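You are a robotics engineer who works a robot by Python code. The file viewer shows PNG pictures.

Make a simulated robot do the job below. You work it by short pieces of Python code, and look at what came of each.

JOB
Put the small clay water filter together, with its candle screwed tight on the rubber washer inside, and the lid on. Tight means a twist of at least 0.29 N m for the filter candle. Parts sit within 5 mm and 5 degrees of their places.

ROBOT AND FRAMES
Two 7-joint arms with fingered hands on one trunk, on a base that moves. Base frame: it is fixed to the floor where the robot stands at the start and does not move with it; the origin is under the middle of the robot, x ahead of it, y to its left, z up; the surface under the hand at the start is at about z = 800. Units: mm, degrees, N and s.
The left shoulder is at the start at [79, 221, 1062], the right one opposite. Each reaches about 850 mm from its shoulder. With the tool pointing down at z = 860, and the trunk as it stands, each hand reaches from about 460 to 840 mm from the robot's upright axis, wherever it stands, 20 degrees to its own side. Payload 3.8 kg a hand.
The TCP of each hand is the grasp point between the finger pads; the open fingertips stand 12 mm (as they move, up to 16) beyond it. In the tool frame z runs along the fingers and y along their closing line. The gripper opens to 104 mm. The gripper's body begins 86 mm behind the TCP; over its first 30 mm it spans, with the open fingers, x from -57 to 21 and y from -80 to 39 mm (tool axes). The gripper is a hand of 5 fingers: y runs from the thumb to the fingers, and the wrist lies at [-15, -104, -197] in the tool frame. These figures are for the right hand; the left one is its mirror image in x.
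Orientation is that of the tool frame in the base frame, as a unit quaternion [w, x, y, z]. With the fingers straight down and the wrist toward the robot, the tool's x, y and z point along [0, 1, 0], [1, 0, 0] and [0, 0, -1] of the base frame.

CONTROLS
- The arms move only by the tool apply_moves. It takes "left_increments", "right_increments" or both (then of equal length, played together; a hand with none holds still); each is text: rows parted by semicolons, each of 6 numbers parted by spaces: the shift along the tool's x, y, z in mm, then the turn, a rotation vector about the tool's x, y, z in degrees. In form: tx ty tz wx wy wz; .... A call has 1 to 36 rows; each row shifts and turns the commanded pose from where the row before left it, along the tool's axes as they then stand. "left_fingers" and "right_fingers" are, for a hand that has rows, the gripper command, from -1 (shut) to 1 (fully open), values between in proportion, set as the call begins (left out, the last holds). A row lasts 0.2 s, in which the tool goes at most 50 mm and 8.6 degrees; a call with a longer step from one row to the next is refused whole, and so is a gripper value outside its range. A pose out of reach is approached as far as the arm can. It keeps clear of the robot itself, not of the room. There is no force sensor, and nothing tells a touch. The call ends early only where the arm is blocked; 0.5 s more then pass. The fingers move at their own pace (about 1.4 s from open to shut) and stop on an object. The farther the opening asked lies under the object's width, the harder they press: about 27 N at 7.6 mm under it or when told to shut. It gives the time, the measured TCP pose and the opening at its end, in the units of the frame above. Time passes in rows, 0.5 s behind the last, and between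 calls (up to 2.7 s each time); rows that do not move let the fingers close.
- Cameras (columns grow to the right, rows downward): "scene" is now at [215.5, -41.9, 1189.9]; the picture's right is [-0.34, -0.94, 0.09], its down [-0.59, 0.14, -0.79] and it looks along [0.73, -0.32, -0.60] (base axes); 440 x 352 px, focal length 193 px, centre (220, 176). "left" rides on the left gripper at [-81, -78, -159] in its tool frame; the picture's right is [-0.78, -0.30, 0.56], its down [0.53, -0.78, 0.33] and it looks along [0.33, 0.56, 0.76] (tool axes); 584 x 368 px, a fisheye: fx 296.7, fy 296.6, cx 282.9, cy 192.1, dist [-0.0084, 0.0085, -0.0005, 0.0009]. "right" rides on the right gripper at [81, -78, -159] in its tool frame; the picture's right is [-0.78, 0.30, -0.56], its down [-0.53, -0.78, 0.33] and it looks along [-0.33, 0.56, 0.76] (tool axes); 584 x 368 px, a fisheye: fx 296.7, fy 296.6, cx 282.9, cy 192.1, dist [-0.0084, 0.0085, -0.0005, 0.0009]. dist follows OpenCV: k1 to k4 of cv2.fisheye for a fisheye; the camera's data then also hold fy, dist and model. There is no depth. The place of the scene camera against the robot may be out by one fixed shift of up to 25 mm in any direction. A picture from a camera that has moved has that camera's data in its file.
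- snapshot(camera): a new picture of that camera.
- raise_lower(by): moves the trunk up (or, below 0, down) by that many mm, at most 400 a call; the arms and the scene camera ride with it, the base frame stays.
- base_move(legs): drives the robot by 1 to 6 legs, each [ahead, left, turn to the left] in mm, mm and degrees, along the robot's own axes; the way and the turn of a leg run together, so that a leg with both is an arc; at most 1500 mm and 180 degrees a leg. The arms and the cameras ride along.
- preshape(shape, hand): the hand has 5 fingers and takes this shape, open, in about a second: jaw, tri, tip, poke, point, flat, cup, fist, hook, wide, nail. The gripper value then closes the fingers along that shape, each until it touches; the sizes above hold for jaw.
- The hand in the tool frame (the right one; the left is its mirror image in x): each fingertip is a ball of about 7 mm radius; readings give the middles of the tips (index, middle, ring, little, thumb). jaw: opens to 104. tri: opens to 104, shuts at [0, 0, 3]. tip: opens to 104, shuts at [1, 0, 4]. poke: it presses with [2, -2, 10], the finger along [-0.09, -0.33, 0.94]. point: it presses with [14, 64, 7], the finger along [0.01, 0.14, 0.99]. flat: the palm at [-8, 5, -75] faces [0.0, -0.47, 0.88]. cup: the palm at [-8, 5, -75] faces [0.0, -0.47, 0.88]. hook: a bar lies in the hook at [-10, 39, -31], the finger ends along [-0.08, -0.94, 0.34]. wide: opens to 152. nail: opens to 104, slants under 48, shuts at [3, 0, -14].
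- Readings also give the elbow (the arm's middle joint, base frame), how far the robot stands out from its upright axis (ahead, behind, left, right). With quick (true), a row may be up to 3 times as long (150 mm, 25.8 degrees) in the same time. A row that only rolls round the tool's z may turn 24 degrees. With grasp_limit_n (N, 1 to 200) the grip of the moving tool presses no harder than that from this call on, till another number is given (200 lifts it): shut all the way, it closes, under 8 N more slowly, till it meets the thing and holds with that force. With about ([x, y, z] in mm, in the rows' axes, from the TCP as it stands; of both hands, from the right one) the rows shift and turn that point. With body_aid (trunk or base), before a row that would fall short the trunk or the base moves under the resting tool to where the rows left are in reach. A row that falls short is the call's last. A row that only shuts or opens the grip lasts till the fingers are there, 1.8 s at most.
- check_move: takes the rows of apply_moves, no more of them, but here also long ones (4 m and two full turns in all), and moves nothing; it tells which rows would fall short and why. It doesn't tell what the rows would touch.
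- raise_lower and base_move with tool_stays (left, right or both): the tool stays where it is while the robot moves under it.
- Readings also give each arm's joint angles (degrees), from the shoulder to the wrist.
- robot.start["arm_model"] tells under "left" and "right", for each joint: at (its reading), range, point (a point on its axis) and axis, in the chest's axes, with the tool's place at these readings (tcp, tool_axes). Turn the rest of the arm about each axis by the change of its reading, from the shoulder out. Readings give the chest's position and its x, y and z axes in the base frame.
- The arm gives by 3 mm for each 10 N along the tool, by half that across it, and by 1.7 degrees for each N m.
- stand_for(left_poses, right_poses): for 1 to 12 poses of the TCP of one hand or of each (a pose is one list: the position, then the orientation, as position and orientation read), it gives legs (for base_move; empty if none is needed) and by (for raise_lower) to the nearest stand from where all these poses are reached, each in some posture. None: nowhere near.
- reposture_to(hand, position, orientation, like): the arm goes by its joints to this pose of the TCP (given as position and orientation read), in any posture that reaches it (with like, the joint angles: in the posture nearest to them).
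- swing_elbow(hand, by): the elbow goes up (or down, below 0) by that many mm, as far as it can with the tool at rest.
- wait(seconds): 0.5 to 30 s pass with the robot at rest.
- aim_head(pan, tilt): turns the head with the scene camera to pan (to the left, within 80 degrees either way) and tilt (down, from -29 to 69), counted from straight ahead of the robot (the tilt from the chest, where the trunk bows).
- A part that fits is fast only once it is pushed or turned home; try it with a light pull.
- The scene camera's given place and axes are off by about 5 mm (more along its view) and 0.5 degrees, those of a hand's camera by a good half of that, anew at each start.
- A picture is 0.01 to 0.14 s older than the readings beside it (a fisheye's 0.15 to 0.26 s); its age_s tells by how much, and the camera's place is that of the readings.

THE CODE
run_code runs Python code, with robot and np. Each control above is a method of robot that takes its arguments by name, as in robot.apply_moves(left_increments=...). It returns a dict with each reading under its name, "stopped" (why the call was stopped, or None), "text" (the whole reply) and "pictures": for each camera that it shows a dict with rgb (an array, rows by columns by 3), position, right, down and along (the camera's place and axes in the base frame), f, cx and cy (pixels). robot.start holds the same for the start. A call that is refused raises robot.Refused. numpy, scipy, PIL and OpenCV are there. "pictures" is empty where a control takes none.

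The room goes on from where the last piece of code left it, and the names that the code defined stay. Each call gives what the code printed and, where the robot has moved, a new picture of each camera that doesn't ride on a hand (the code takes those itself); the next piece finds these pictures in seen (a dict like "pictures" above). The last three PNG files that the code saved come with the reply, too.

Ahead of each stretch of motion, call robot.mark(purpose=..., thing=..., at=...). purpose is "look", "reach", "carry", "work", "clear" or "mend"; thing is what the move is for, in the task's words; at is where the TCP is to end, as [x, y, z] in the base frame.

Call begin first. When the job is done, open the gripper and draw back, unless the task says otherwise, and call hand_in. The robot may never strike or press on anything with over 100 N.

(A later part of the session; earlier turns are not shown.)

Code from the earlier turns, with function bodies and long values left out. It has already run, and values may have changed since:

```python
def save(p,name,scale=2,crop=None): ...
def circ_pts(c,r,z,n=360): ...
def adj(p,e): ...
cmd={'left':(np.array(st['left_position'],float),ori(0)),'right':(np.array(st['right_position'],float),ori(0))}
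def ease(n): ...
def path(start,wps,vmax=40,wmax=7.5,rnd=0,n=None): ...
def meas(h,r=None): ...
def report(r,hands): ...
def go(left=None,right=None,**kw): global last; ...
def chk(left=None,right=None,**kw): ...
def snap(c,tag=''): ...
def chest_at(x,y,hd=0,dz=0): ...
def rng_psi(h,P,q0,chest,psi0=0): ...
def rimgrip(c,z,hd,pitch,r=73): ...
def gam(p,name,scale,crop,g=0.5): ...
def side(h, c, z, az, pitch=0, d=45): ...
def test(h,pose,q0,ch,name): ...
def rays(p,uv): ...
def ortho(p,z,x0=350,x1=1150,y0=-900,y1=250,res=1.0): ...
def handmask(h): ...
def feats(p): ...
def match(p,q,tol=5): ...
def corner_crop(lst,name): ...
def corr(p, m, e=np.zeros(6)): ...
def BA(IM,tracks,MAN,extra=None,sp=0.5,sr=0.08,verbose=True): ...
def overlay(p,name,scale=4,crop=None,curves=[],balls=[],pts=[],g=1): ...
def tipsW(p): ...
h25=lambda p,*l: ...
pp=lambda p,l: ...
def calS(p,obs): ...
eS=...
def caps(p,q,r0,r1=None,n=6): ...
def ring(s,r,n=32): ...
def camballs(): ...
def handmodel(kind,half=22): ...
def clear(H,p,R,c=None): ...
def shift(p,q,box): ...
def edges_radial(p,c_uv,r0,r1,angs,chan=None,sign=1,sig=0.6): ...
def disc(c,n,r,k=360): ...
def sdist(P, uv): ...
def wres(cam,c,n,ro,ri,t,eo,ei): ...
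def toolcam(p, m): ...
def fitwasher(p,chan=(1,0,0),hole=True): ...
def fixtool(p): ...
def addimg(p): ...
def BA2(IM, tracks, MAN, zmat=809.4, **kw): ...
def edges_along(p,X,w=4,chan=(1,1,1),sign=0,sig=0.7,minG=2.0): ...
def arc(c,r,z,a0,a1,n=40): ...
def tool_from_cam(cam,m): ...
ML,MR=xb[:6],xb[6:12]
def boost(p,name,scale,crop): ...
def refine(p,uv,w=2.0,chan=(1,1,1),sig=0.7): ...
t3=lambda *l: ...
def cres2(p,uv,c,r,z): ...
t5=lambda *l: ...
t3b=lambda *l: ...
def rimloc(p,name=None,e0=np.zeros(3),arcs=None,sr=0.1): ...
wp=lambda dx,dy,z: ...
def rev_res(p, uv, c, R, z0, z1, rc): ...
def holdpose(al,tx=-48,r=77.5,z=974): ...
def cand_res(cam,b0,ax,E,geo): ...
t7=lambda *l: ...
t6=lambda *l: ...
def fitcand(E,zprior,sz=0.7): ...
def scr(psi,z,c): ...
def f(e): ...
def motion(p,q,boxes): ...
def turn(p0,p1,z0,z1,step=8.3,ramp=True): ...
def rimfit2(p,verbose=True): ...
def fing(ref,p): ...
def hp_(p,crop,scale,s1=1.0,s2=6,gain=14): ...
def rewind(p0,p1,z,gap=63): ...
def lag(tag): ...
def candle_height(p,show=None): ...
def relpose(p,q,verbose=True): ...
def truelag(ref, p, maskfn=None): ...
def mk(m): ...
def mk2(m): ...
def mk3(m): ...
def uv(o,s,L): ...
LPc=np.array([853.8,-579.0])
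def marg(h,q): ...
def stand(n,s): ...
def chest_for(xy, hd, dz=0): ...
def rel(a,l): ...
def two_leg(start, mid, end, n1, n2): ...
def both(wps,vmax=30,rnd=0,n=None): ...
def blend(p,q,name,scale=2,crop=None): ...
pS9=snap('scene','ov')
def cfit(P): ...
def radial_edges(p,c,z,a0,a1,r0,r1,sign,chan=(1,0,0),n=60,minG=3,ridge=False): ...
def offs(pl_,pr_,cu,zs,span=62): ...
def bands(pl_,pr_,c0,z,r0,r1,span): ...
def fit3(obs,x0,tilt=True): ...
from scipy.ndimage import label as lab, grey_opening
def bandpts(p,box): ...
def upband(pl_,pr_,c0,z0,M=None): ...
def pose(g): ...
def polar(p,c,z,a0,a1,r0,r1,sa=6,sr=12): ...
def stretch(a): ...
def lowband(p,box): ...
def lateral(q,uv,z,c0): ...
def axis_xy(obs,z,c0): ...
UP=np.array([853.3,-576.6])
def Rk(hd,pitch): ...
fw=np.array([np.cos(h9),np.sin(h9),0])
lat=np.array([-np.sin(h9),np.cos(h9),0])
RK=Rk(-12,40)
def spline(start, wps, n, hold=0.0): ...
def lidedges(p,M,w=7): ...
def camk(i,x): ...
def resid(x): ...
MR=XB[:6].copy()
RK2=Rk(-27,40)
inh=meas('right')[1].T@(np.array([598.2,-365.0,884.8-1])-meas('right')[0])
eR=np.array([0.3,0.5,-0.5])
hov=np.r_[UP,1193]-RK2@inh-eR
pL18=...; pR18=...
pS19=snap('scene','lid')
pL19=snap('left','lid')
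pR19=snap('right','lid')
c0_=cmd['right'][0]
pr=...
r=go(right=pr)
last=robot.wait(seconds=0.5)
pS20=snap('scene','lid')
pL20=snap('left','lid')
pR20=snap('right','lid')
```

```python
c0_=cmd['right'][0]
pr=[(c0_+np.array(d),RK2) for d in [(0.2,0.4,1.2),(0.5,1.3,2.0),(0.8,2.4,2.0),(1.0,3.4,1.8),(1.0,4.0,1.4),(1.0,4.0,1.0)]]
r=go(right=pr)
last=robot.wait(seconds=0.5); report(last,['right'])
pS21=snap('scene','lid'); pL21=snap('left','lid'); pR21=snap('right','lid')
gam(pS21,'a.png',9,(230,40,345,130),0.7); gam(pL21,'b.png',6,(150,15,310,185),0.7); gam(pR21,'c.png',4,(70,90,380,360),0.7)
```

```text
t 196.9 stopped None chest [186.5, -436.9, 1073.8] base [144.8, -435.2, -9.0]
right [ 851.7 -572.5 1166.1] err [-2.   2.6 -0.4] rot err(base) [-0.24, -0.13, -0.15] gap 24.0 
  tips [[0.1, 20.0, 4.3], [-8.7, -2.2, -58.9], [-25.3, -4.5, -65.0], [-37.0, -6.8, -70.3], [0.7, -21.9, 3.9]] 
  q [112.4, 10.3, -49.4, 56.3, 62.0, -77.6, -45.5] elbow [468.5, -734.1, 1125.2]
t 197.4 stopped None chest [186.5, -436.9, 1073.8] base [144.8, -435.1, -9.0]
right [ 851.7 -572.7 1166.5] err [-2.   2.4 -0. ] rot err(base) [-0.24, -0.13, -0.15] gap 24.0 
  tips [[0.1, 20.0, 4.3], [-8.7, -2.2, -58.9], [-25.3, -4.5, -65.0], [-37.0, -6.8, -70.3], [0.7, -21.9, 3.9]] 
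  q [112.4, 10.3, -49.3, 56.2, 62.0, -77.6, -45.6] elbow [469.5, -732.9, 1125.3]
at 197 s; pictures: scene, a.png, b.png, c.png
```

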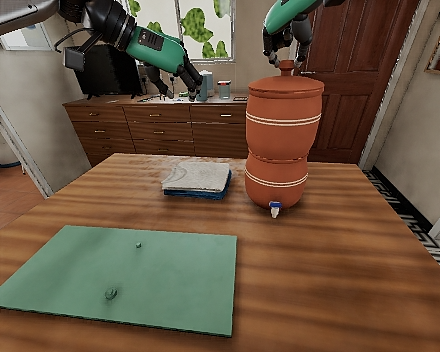

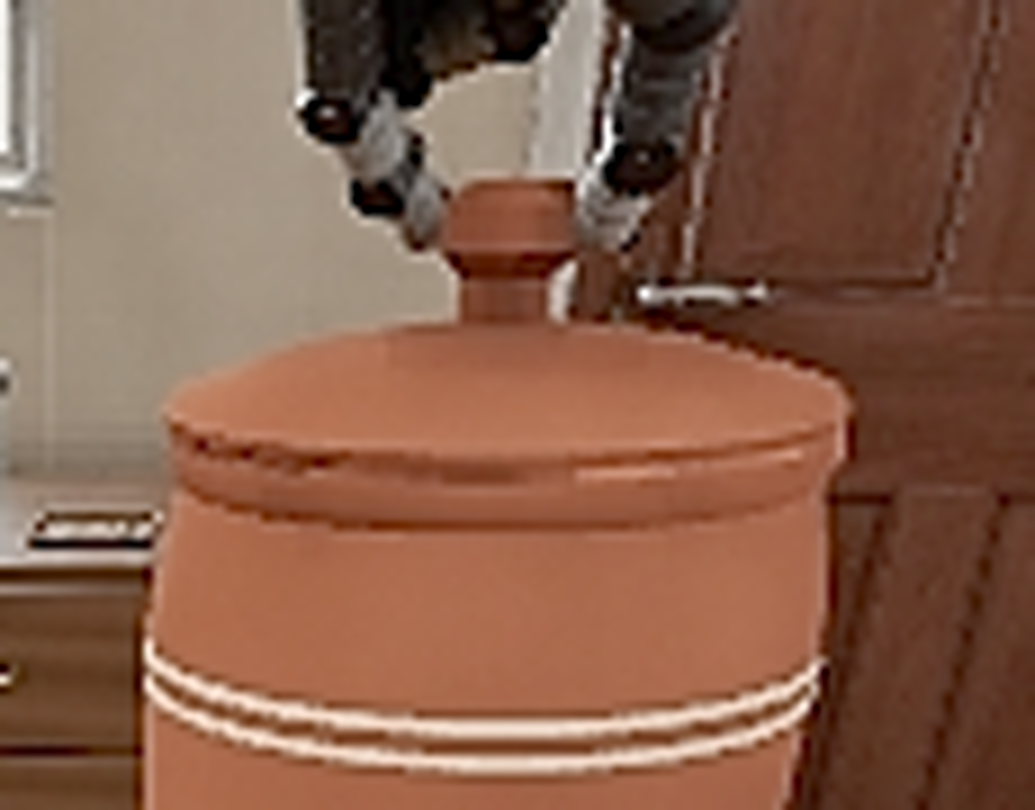

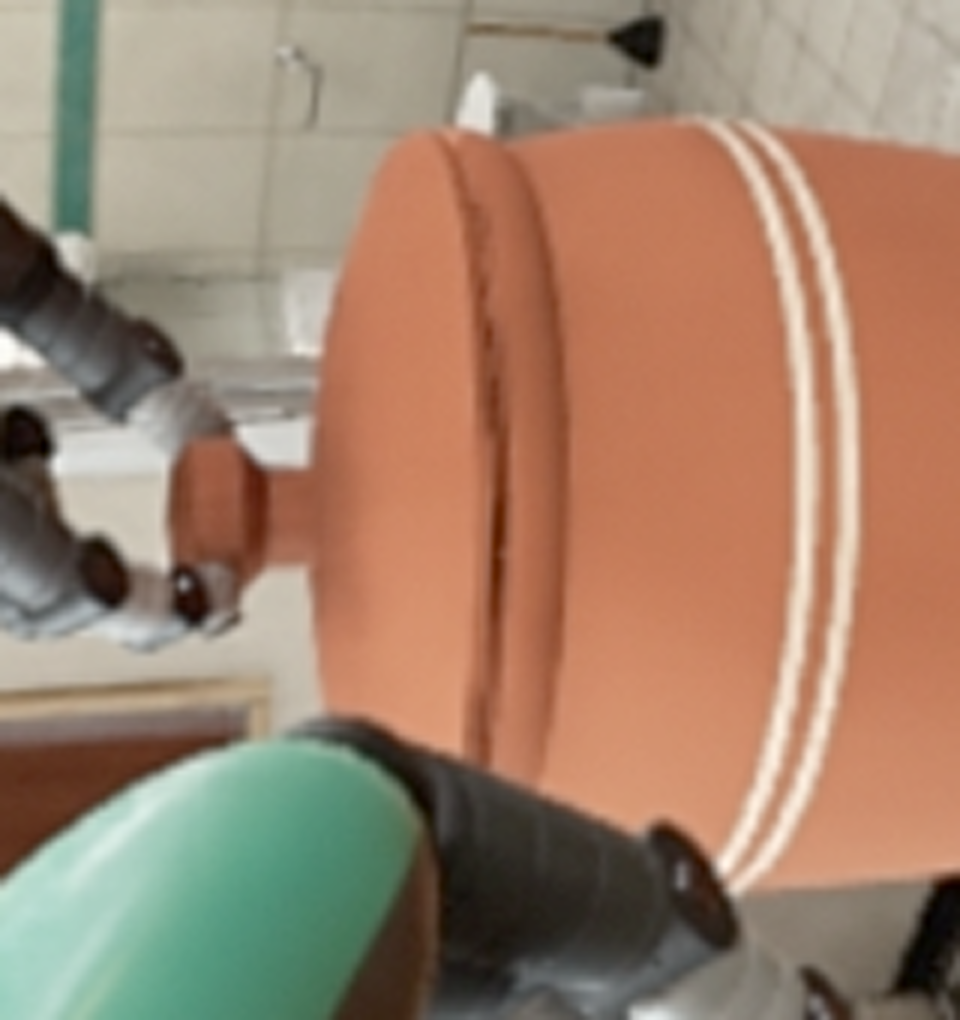

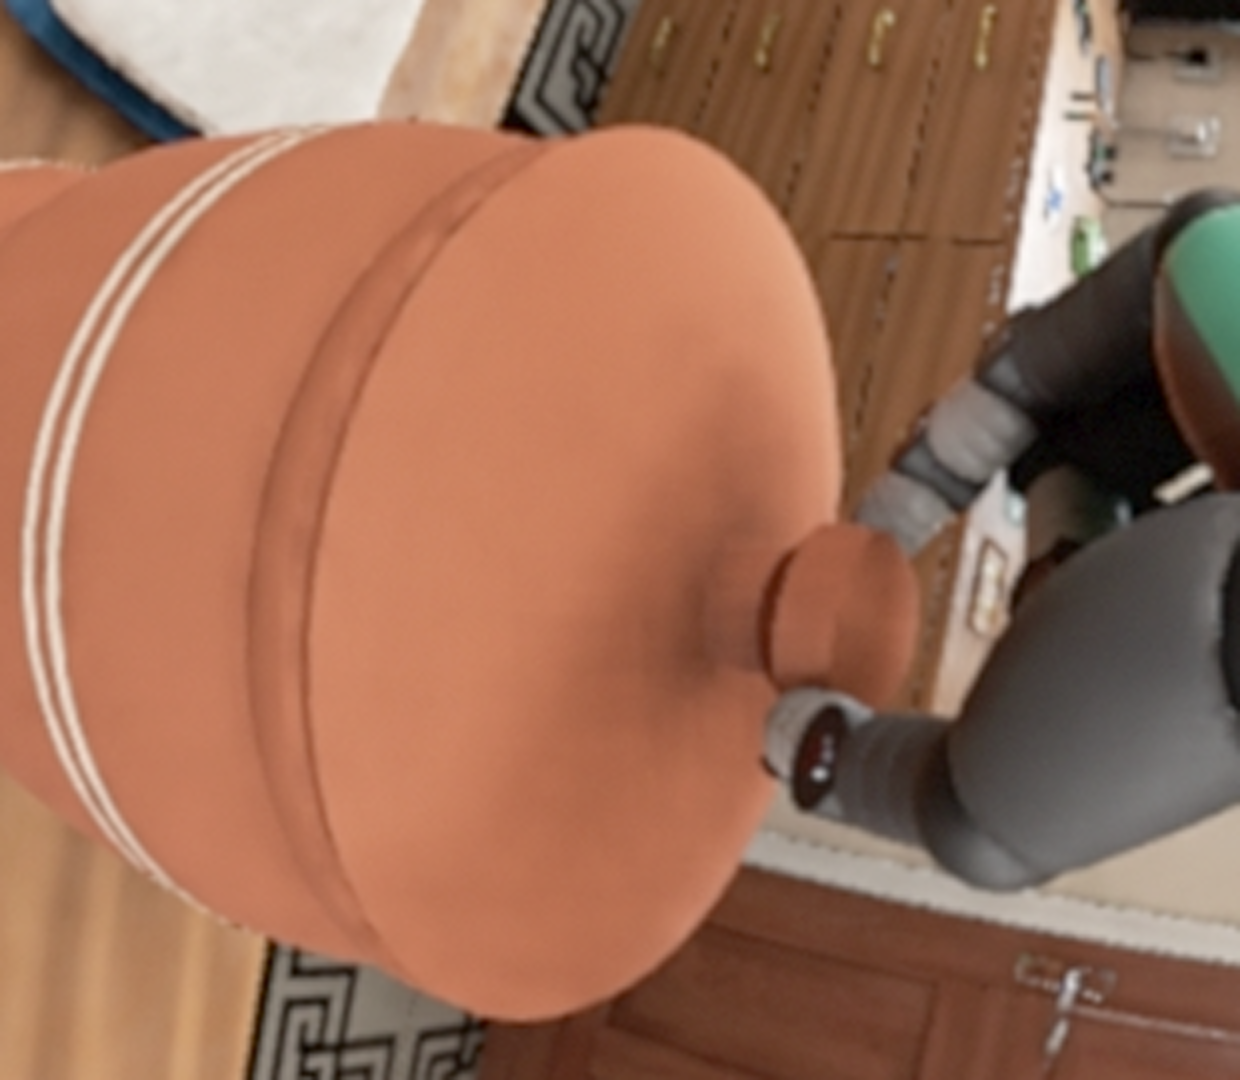

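```python
robot.mark(purpose="work",thing="lid",at=[852,-574,1163])
c0_=cmd['right'][0]
pr=[(c0_+np.array(d),RK2) for d in [(0,-0.3,-1.2),(0,-0.7,-3.0),(0,-1.0,-4.5),(0,-1.0,-5.0)]]
r=go(right=pr)
last=robot.wait(seconds=0.5); report(last,['right'])
pS22=snap('scene','lid'); pL22=snap('left','lid'); pR22=snap('right','lid')
print('pot',shift(pL18,pL22,(262,30,300,150)),'lid',shift(pL21,pL22,(195,30,228,85)))
gam(pS22,'a.png',9,(230,40,345,130),0.7); gam(pL22,'b.png',6,(150,15,310,185),0.7); gam(pR22,'c.png',4,(70,90,380,360),0.7)
```

```text
t 198.2 stopped None chest [185.0, -438.3, 1075.6] base [144.8, -435.1, -9.0]
right [ 850.1 -574.9 1164.3] err [-3.6  1.2  2.8] rot err(base) [-0.12, -0.53, -0.08] gap 24.7 
  tips [[0.1, 20.0, 4.3], [-8.7, -2.2, -58.9], [-25.3, -4.5, -65.0], [-37.0, -6.8, -70.3], [-0.1, -21.3, 3.5]] 
  q [111.9, 10.8, -49.3, 57.2, 61.8, -77.4, -45.3] elbow [469.4, -736.7, 1124.1]
t 198.7 stopped None chest [185.0, -438.3, 1075.5] base [144.8, -435.1, -9.0]
right [ 850.1 -574.9 1164.3] err [-3.6  1.2  2.8] rot err(base) [-0.16, -0.41, -0.23] gap 24.7 
  tips [[0.1, 20.0, 4.3], [-8.7, -2.2, -58.9], [-25.3, -4.5, -65.0], [-37.0, -6.8, -70.3], [-0.1, -21.3, 3.5]] 
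  q [111.9, 10.8, -49.3, 57.2, 61.8, -77.4, -45.2] elbow [469.4, -736.7, 1124.1]
pot ([-0.11, 0.34], 0.994) lid ([0.14, -0.14], 0.927)
at 199 s; pictures: scene, a.png, b.png, c.png
```

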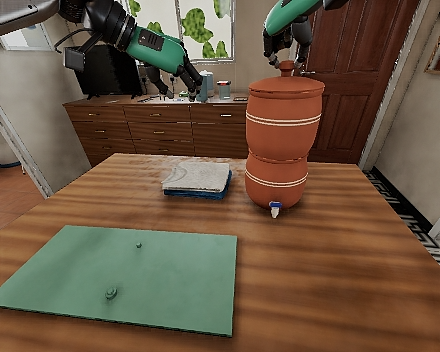

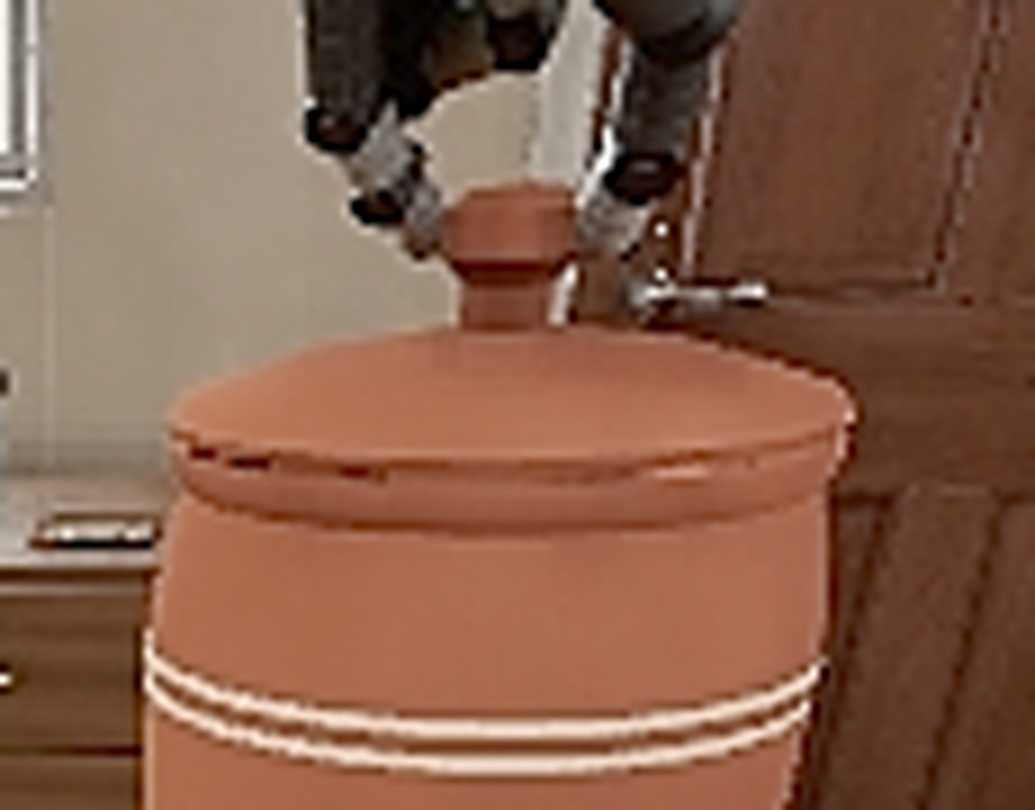

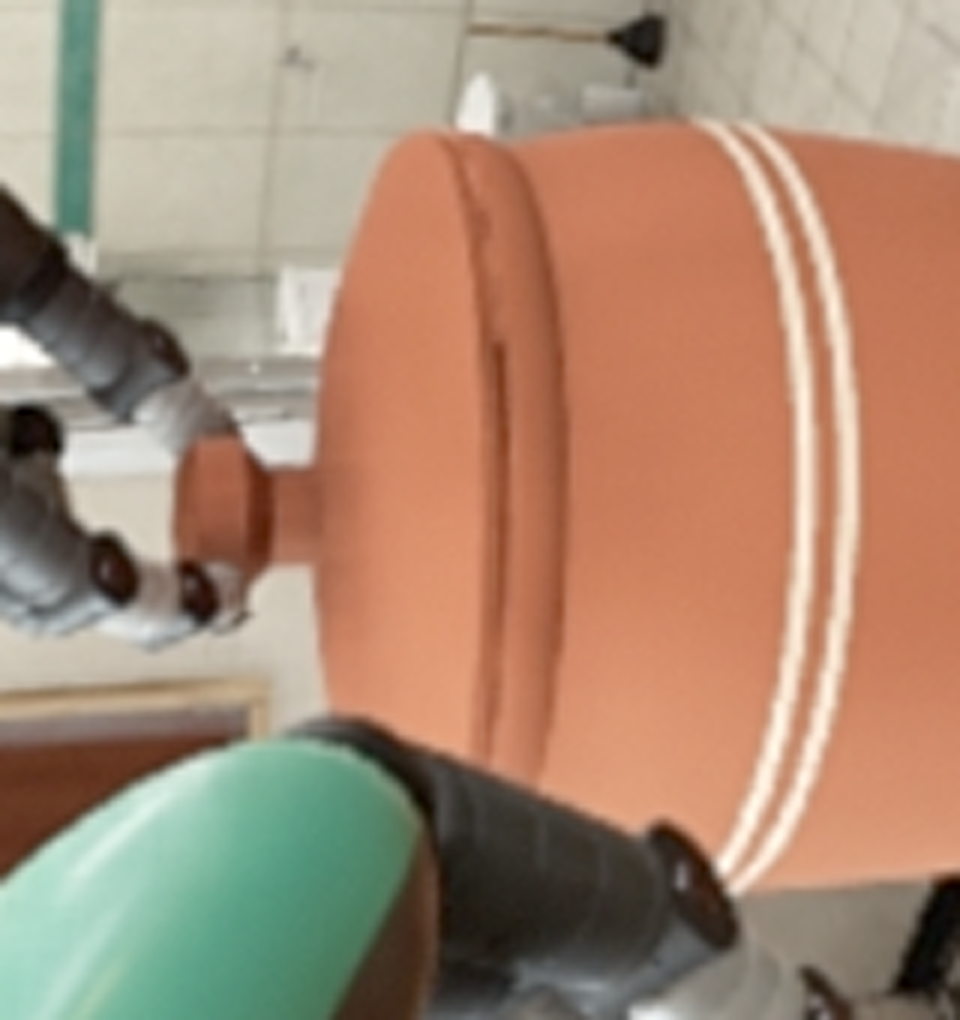

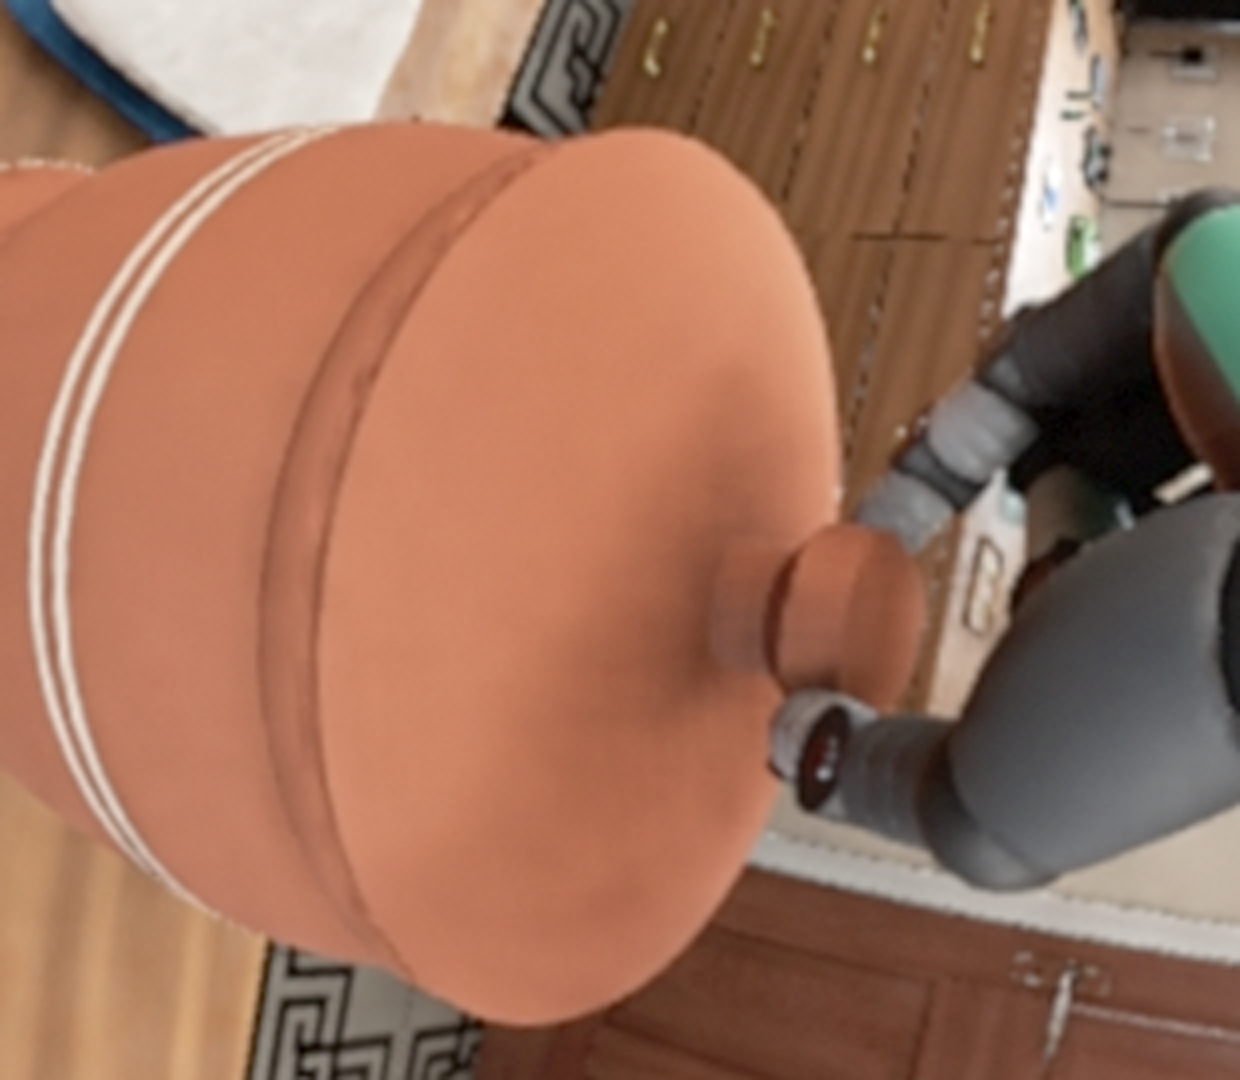

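```python
cr=cmd['right']; cl=cmd['left']
s0=(cr[0]+[0,0,3],RK2); endR=np.array([675,-690,1170.]); RE=Rk(-12,40)
pr=[(cr[0]+[0,0,1.8],RK2),(cr[0]+[0,0,2.6],RK2),s0]+spline(s0,[(s0[0]+[-22,8,42],RK2),(s0[0]+[-95,-20,45],RK2),(endR,RE)],13)
pl=[cl]*3+spline(cl,[(cl[0]-130*fw+20*lat+[0,0,-10],cl[1])],13)
print(np.round([p for p,_ in pr]))
r=chk(left=pl,right=pr)
if 'every row is in reach' in r['text']:
    robot.mark(purpose="clear",thing="lid",at=[675,-690,1170])
    r=go(left=pl,right=pr,left_fingers=1,right_fingers=1)
    last=robot.wait(seconds=1.0)
    pS23=snap('scene','end'); pL23=snap('left','end'); pR23=snap('right','end')
    gam(pS23,'a.png',6,(215,45,355,225),0.7); save(pL23,'b.png',2); save(pR23,'c.png',2)
```

```text
[[ 854. -576. 1163.]
 [ 854. -576. 1164.]
 [ 854. -576. 1165.]
 [ 852. -575. 1168.]
 [ 846. -573. 1179.]
 [ 837. -571. 1194.]
 [ 821. -573. 1205.]
 [ 797. -581. 1208.]
 [ 770. -592. 1209.]
 [ 748. -609. 1204.]
 [ 729. -629. 1196.]
 [ 712. -648. 1187.]
 [ 697. -665. 1180.]
 [ 685. -678. 1175.]
 [ 678. -687. 1171.]
 [ 675. -690. 1170.]]
every row is in reach
left fingertips at the last pose, as now bent (base frame): [[709.0, -323.0, 1094.0], [723.0, -325.0, 1105.0], [702.0, -289.0, 1162.0], [707.0, -289.0, 1173.0], [723.0, -272.0, 1100.0]]
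right fingertips at the last pose, as now bent (base frame): [[680.0, -669.0, 1167.0], [642.0, -684.0, 1221.0], [650.0, -687.0, 1235.0], [655.0, -691.0, 1247.0], [670.0, -710.0, 1167.0]]
t 202.4 stopped None chest [187.0, -438.6, 1072.1] base [144.8, -435.1, -9.0]
left [ 717.7 -297.6 1102.2] err [-1.4  1.7 -0.6] rot err(base) [-0.27, -0.2, 0.03] gap 98.8 
  tips [[-9.4, 58.5, 1.9], [7.4, 59.4, 4.2], [26.2, -7.3, -55.5], [35.6, -8.2, -62.1], [-0.4, -60.5, 2.7]] 
  q [139.6, 71.4, -96.2, 107.1, 119.4, -61.4, -65.8] elbow [400.0, 22.2, 1128.3]
right [ 673.3 -688.5 1169.6] err [-1.7  1.5 -0.4] rot err(base) [-0.24, -0.2, 0.19] gap 92.4 
  tips [[-0.2, 58.3, 2.0], [-9.1, -4.3, -46.7], [-25.7, -6.9, -55.0], [-36.3, -7.7, -61.8], [-0.1, -58.9, 1.3]] 
  q [98.2, 43.6, -31.7, 98.5, 87.5, -92.2, -49.6] elbow [387.4, -885.1, 1064.5]
at 206 s; pictures: scene, a.png, b.png, c.png
```

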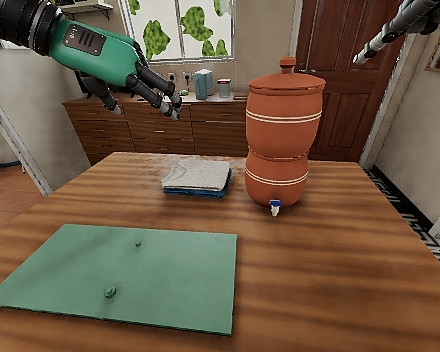

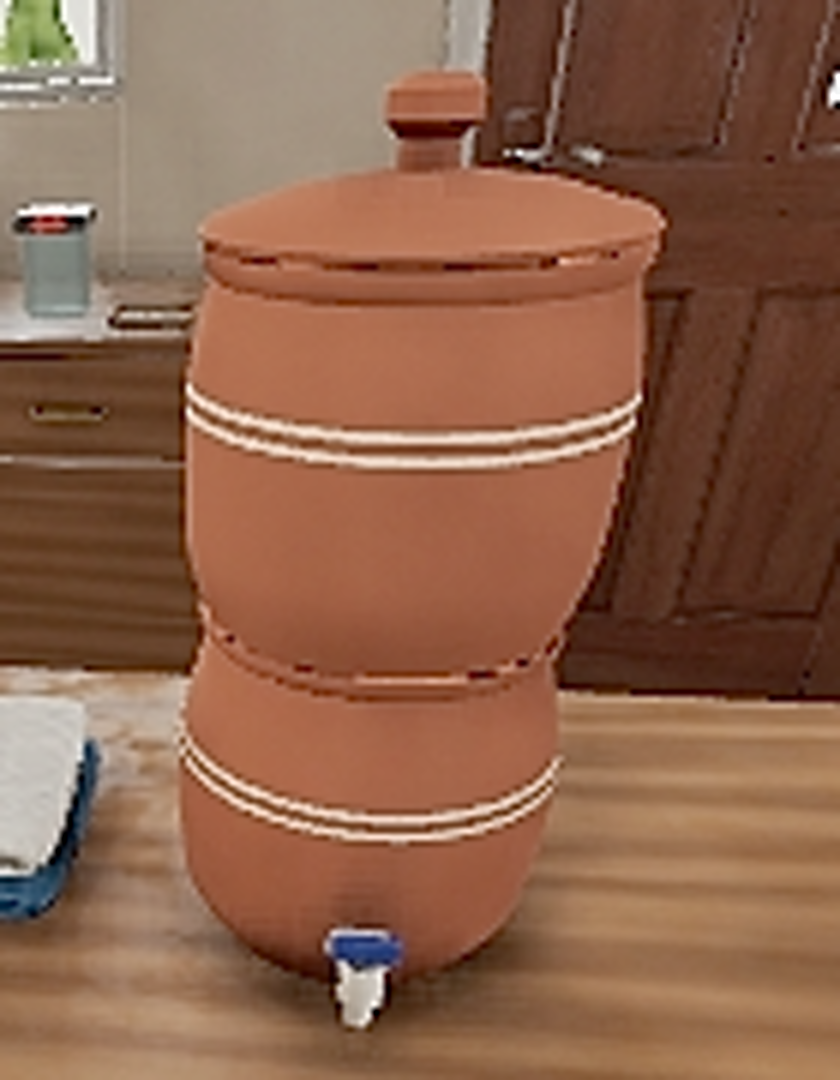

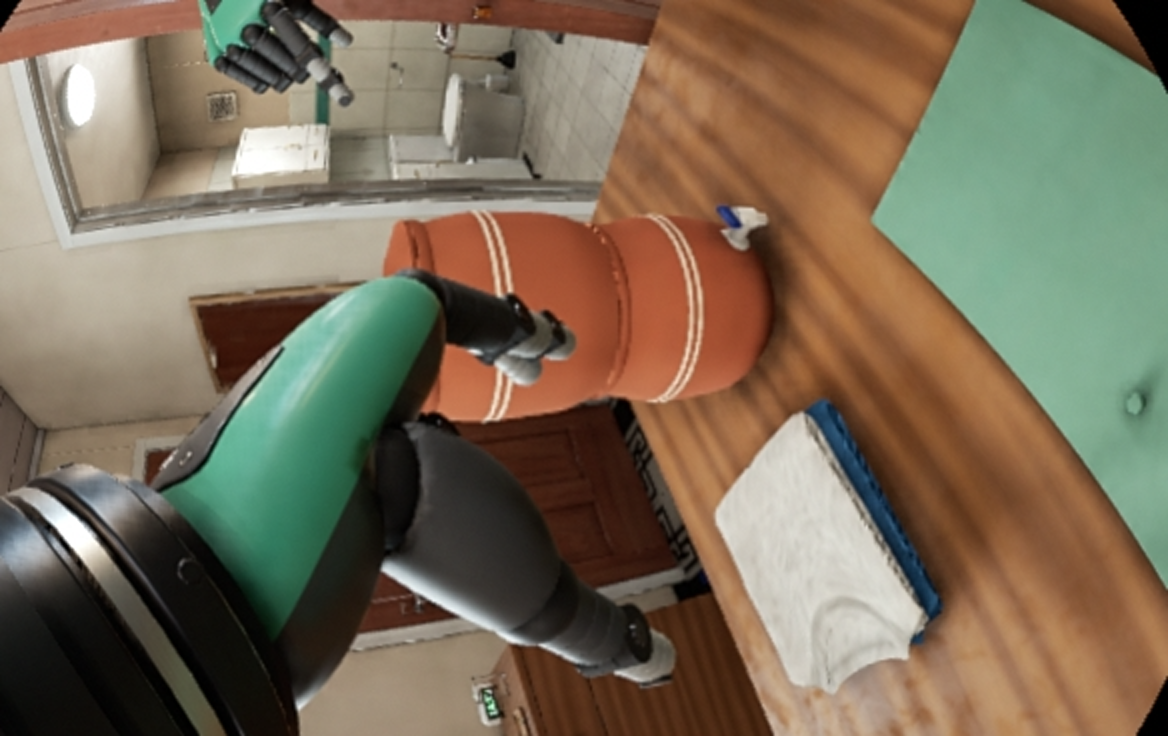

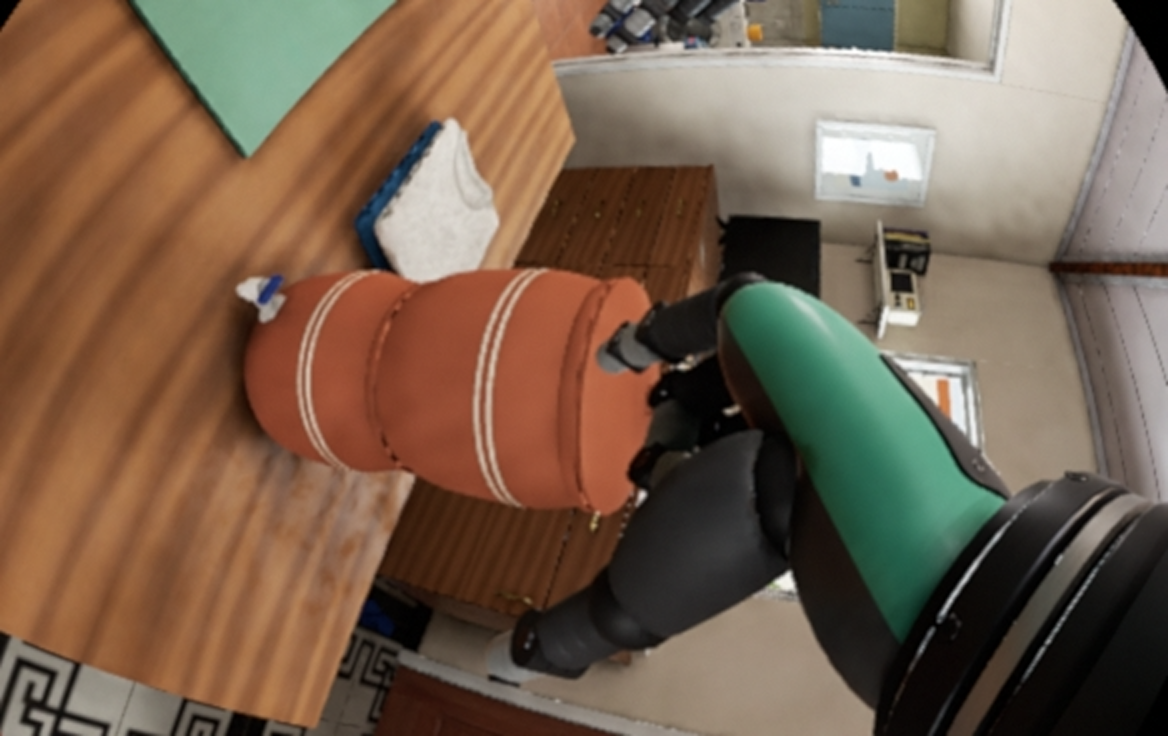

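```python
qL,qR=corr(pL23,ML),corr(pR23,MR)
def bandmid(p,box,skip=()):
    b=p['rgb'][:,:,2].astype(float); top=b-grey_opening(b,size=(1,15)); x0,y0,x1,y1=box; A=[]
    for y in range(y0,y1):
        if any(a<=y<=b_ for a,b_ in skip): continue
        row=top[y,x0:x1]; k=row.argmax()
        if row[k]>40 and 8<k<len(row)-9:
            w=np.clip(row[k-8:k+9]-0.25*row[k],0,None); A.append((x0+k-8+0.5+(w*np.arange(17)).sum()/w.sum(),y+.5))
    return np.array(A)
uL=bandmid(pL23,(226,109,272,208),[(138,194)]); lL=bandmid(pL23,(316,111,366,198))
uR=bandmid(pR23,(222,139,280,249)); lR=bandmid(pR23,(135,141,190,231))
print('lower',fit3([(qL,lL),(qR,lR)],[855,-578,905,86.5],tilt=False),'upper',fit3([(qL,uL),(qR,uR)],[853,-577,1062,86.6],tilt=False))
print('lower',axis_xy([(qL,lL),(qR,lR)],905,LPc)); print('upper',axis_xy([(qL,uL),(qR,uR)],1062.4,LPc))
cvf=[circ_pts(UP,82.2,1123,72),circ_pts(UP,16.8,1167,24),circ_pts(UP,86.6,1062.4,72),circ_pts(LPc,77.6,969,72)]
overlay(qR,'a.png',6,(110,120,340,270),curves=cvf,g=0.7); overlay(qL,'b.png',6,(180,90,400,225),curves=cvf,g=0.7)
print('lower pot in scene since before stacking',shift(pS9,pS23,(250,172,305,218)))
```

```text
lower (array([ 851.1, -577.5,  909.3,   87.3,    0. ,    0. ]), 0.31) upper (array([ 848.7, -576.7, 1064.7,   87.7,    0. ,    0. ]), 0.3)
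    [([855.0, -580.3], np.float64(85.7), np.float64(0.55), np.int64(83)), ([854.0, -576.0], np.float64(87.0), np.float64(0.3), np.int64(82))]
lower [ 852.3 -576.7]
    [([854.3, -581.1], np.float64(86.7), np.float64(0.56), np.int64(42)), ([851.0, -575.7], np.float64(86.6), np.float64(0.33), np.int64(108))]
upper [ 850.5 -575.9]
lower pot in scene since before stacking ([0.25, -1.57], 0.572)
at 206 s; pictures: a.png, b.png
```

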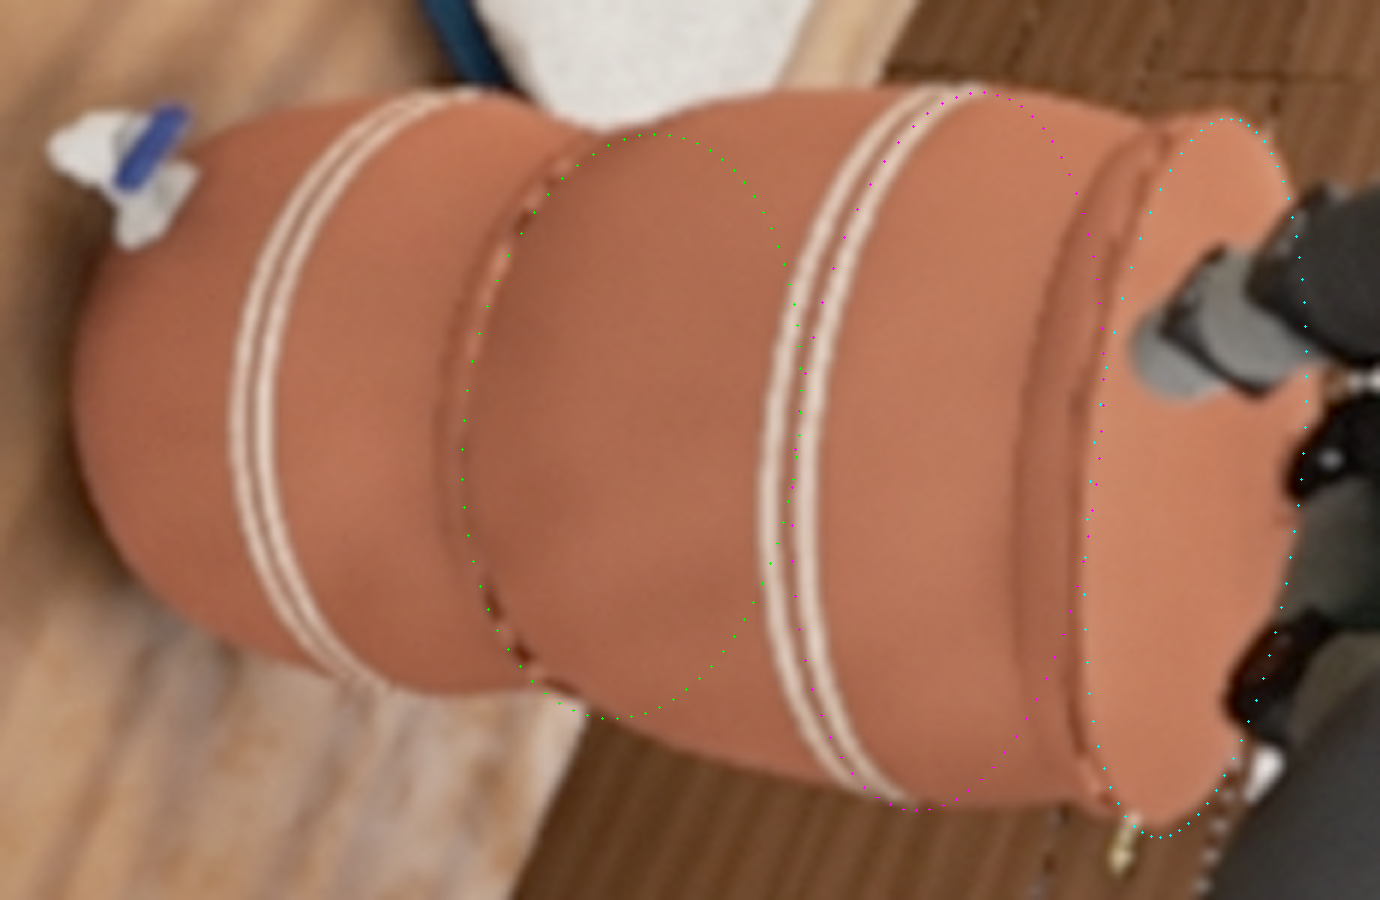

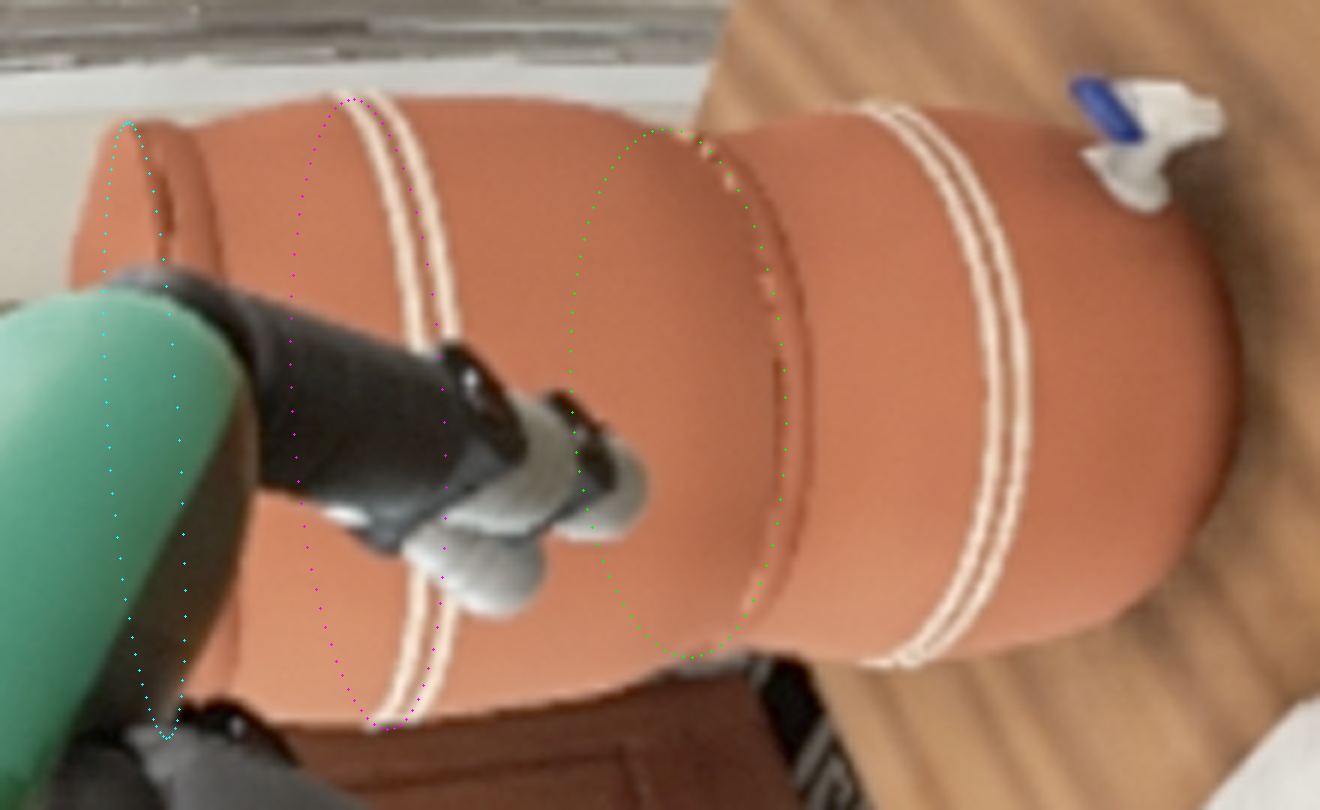

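Request:
hand_in()

```text
Handed in.
```

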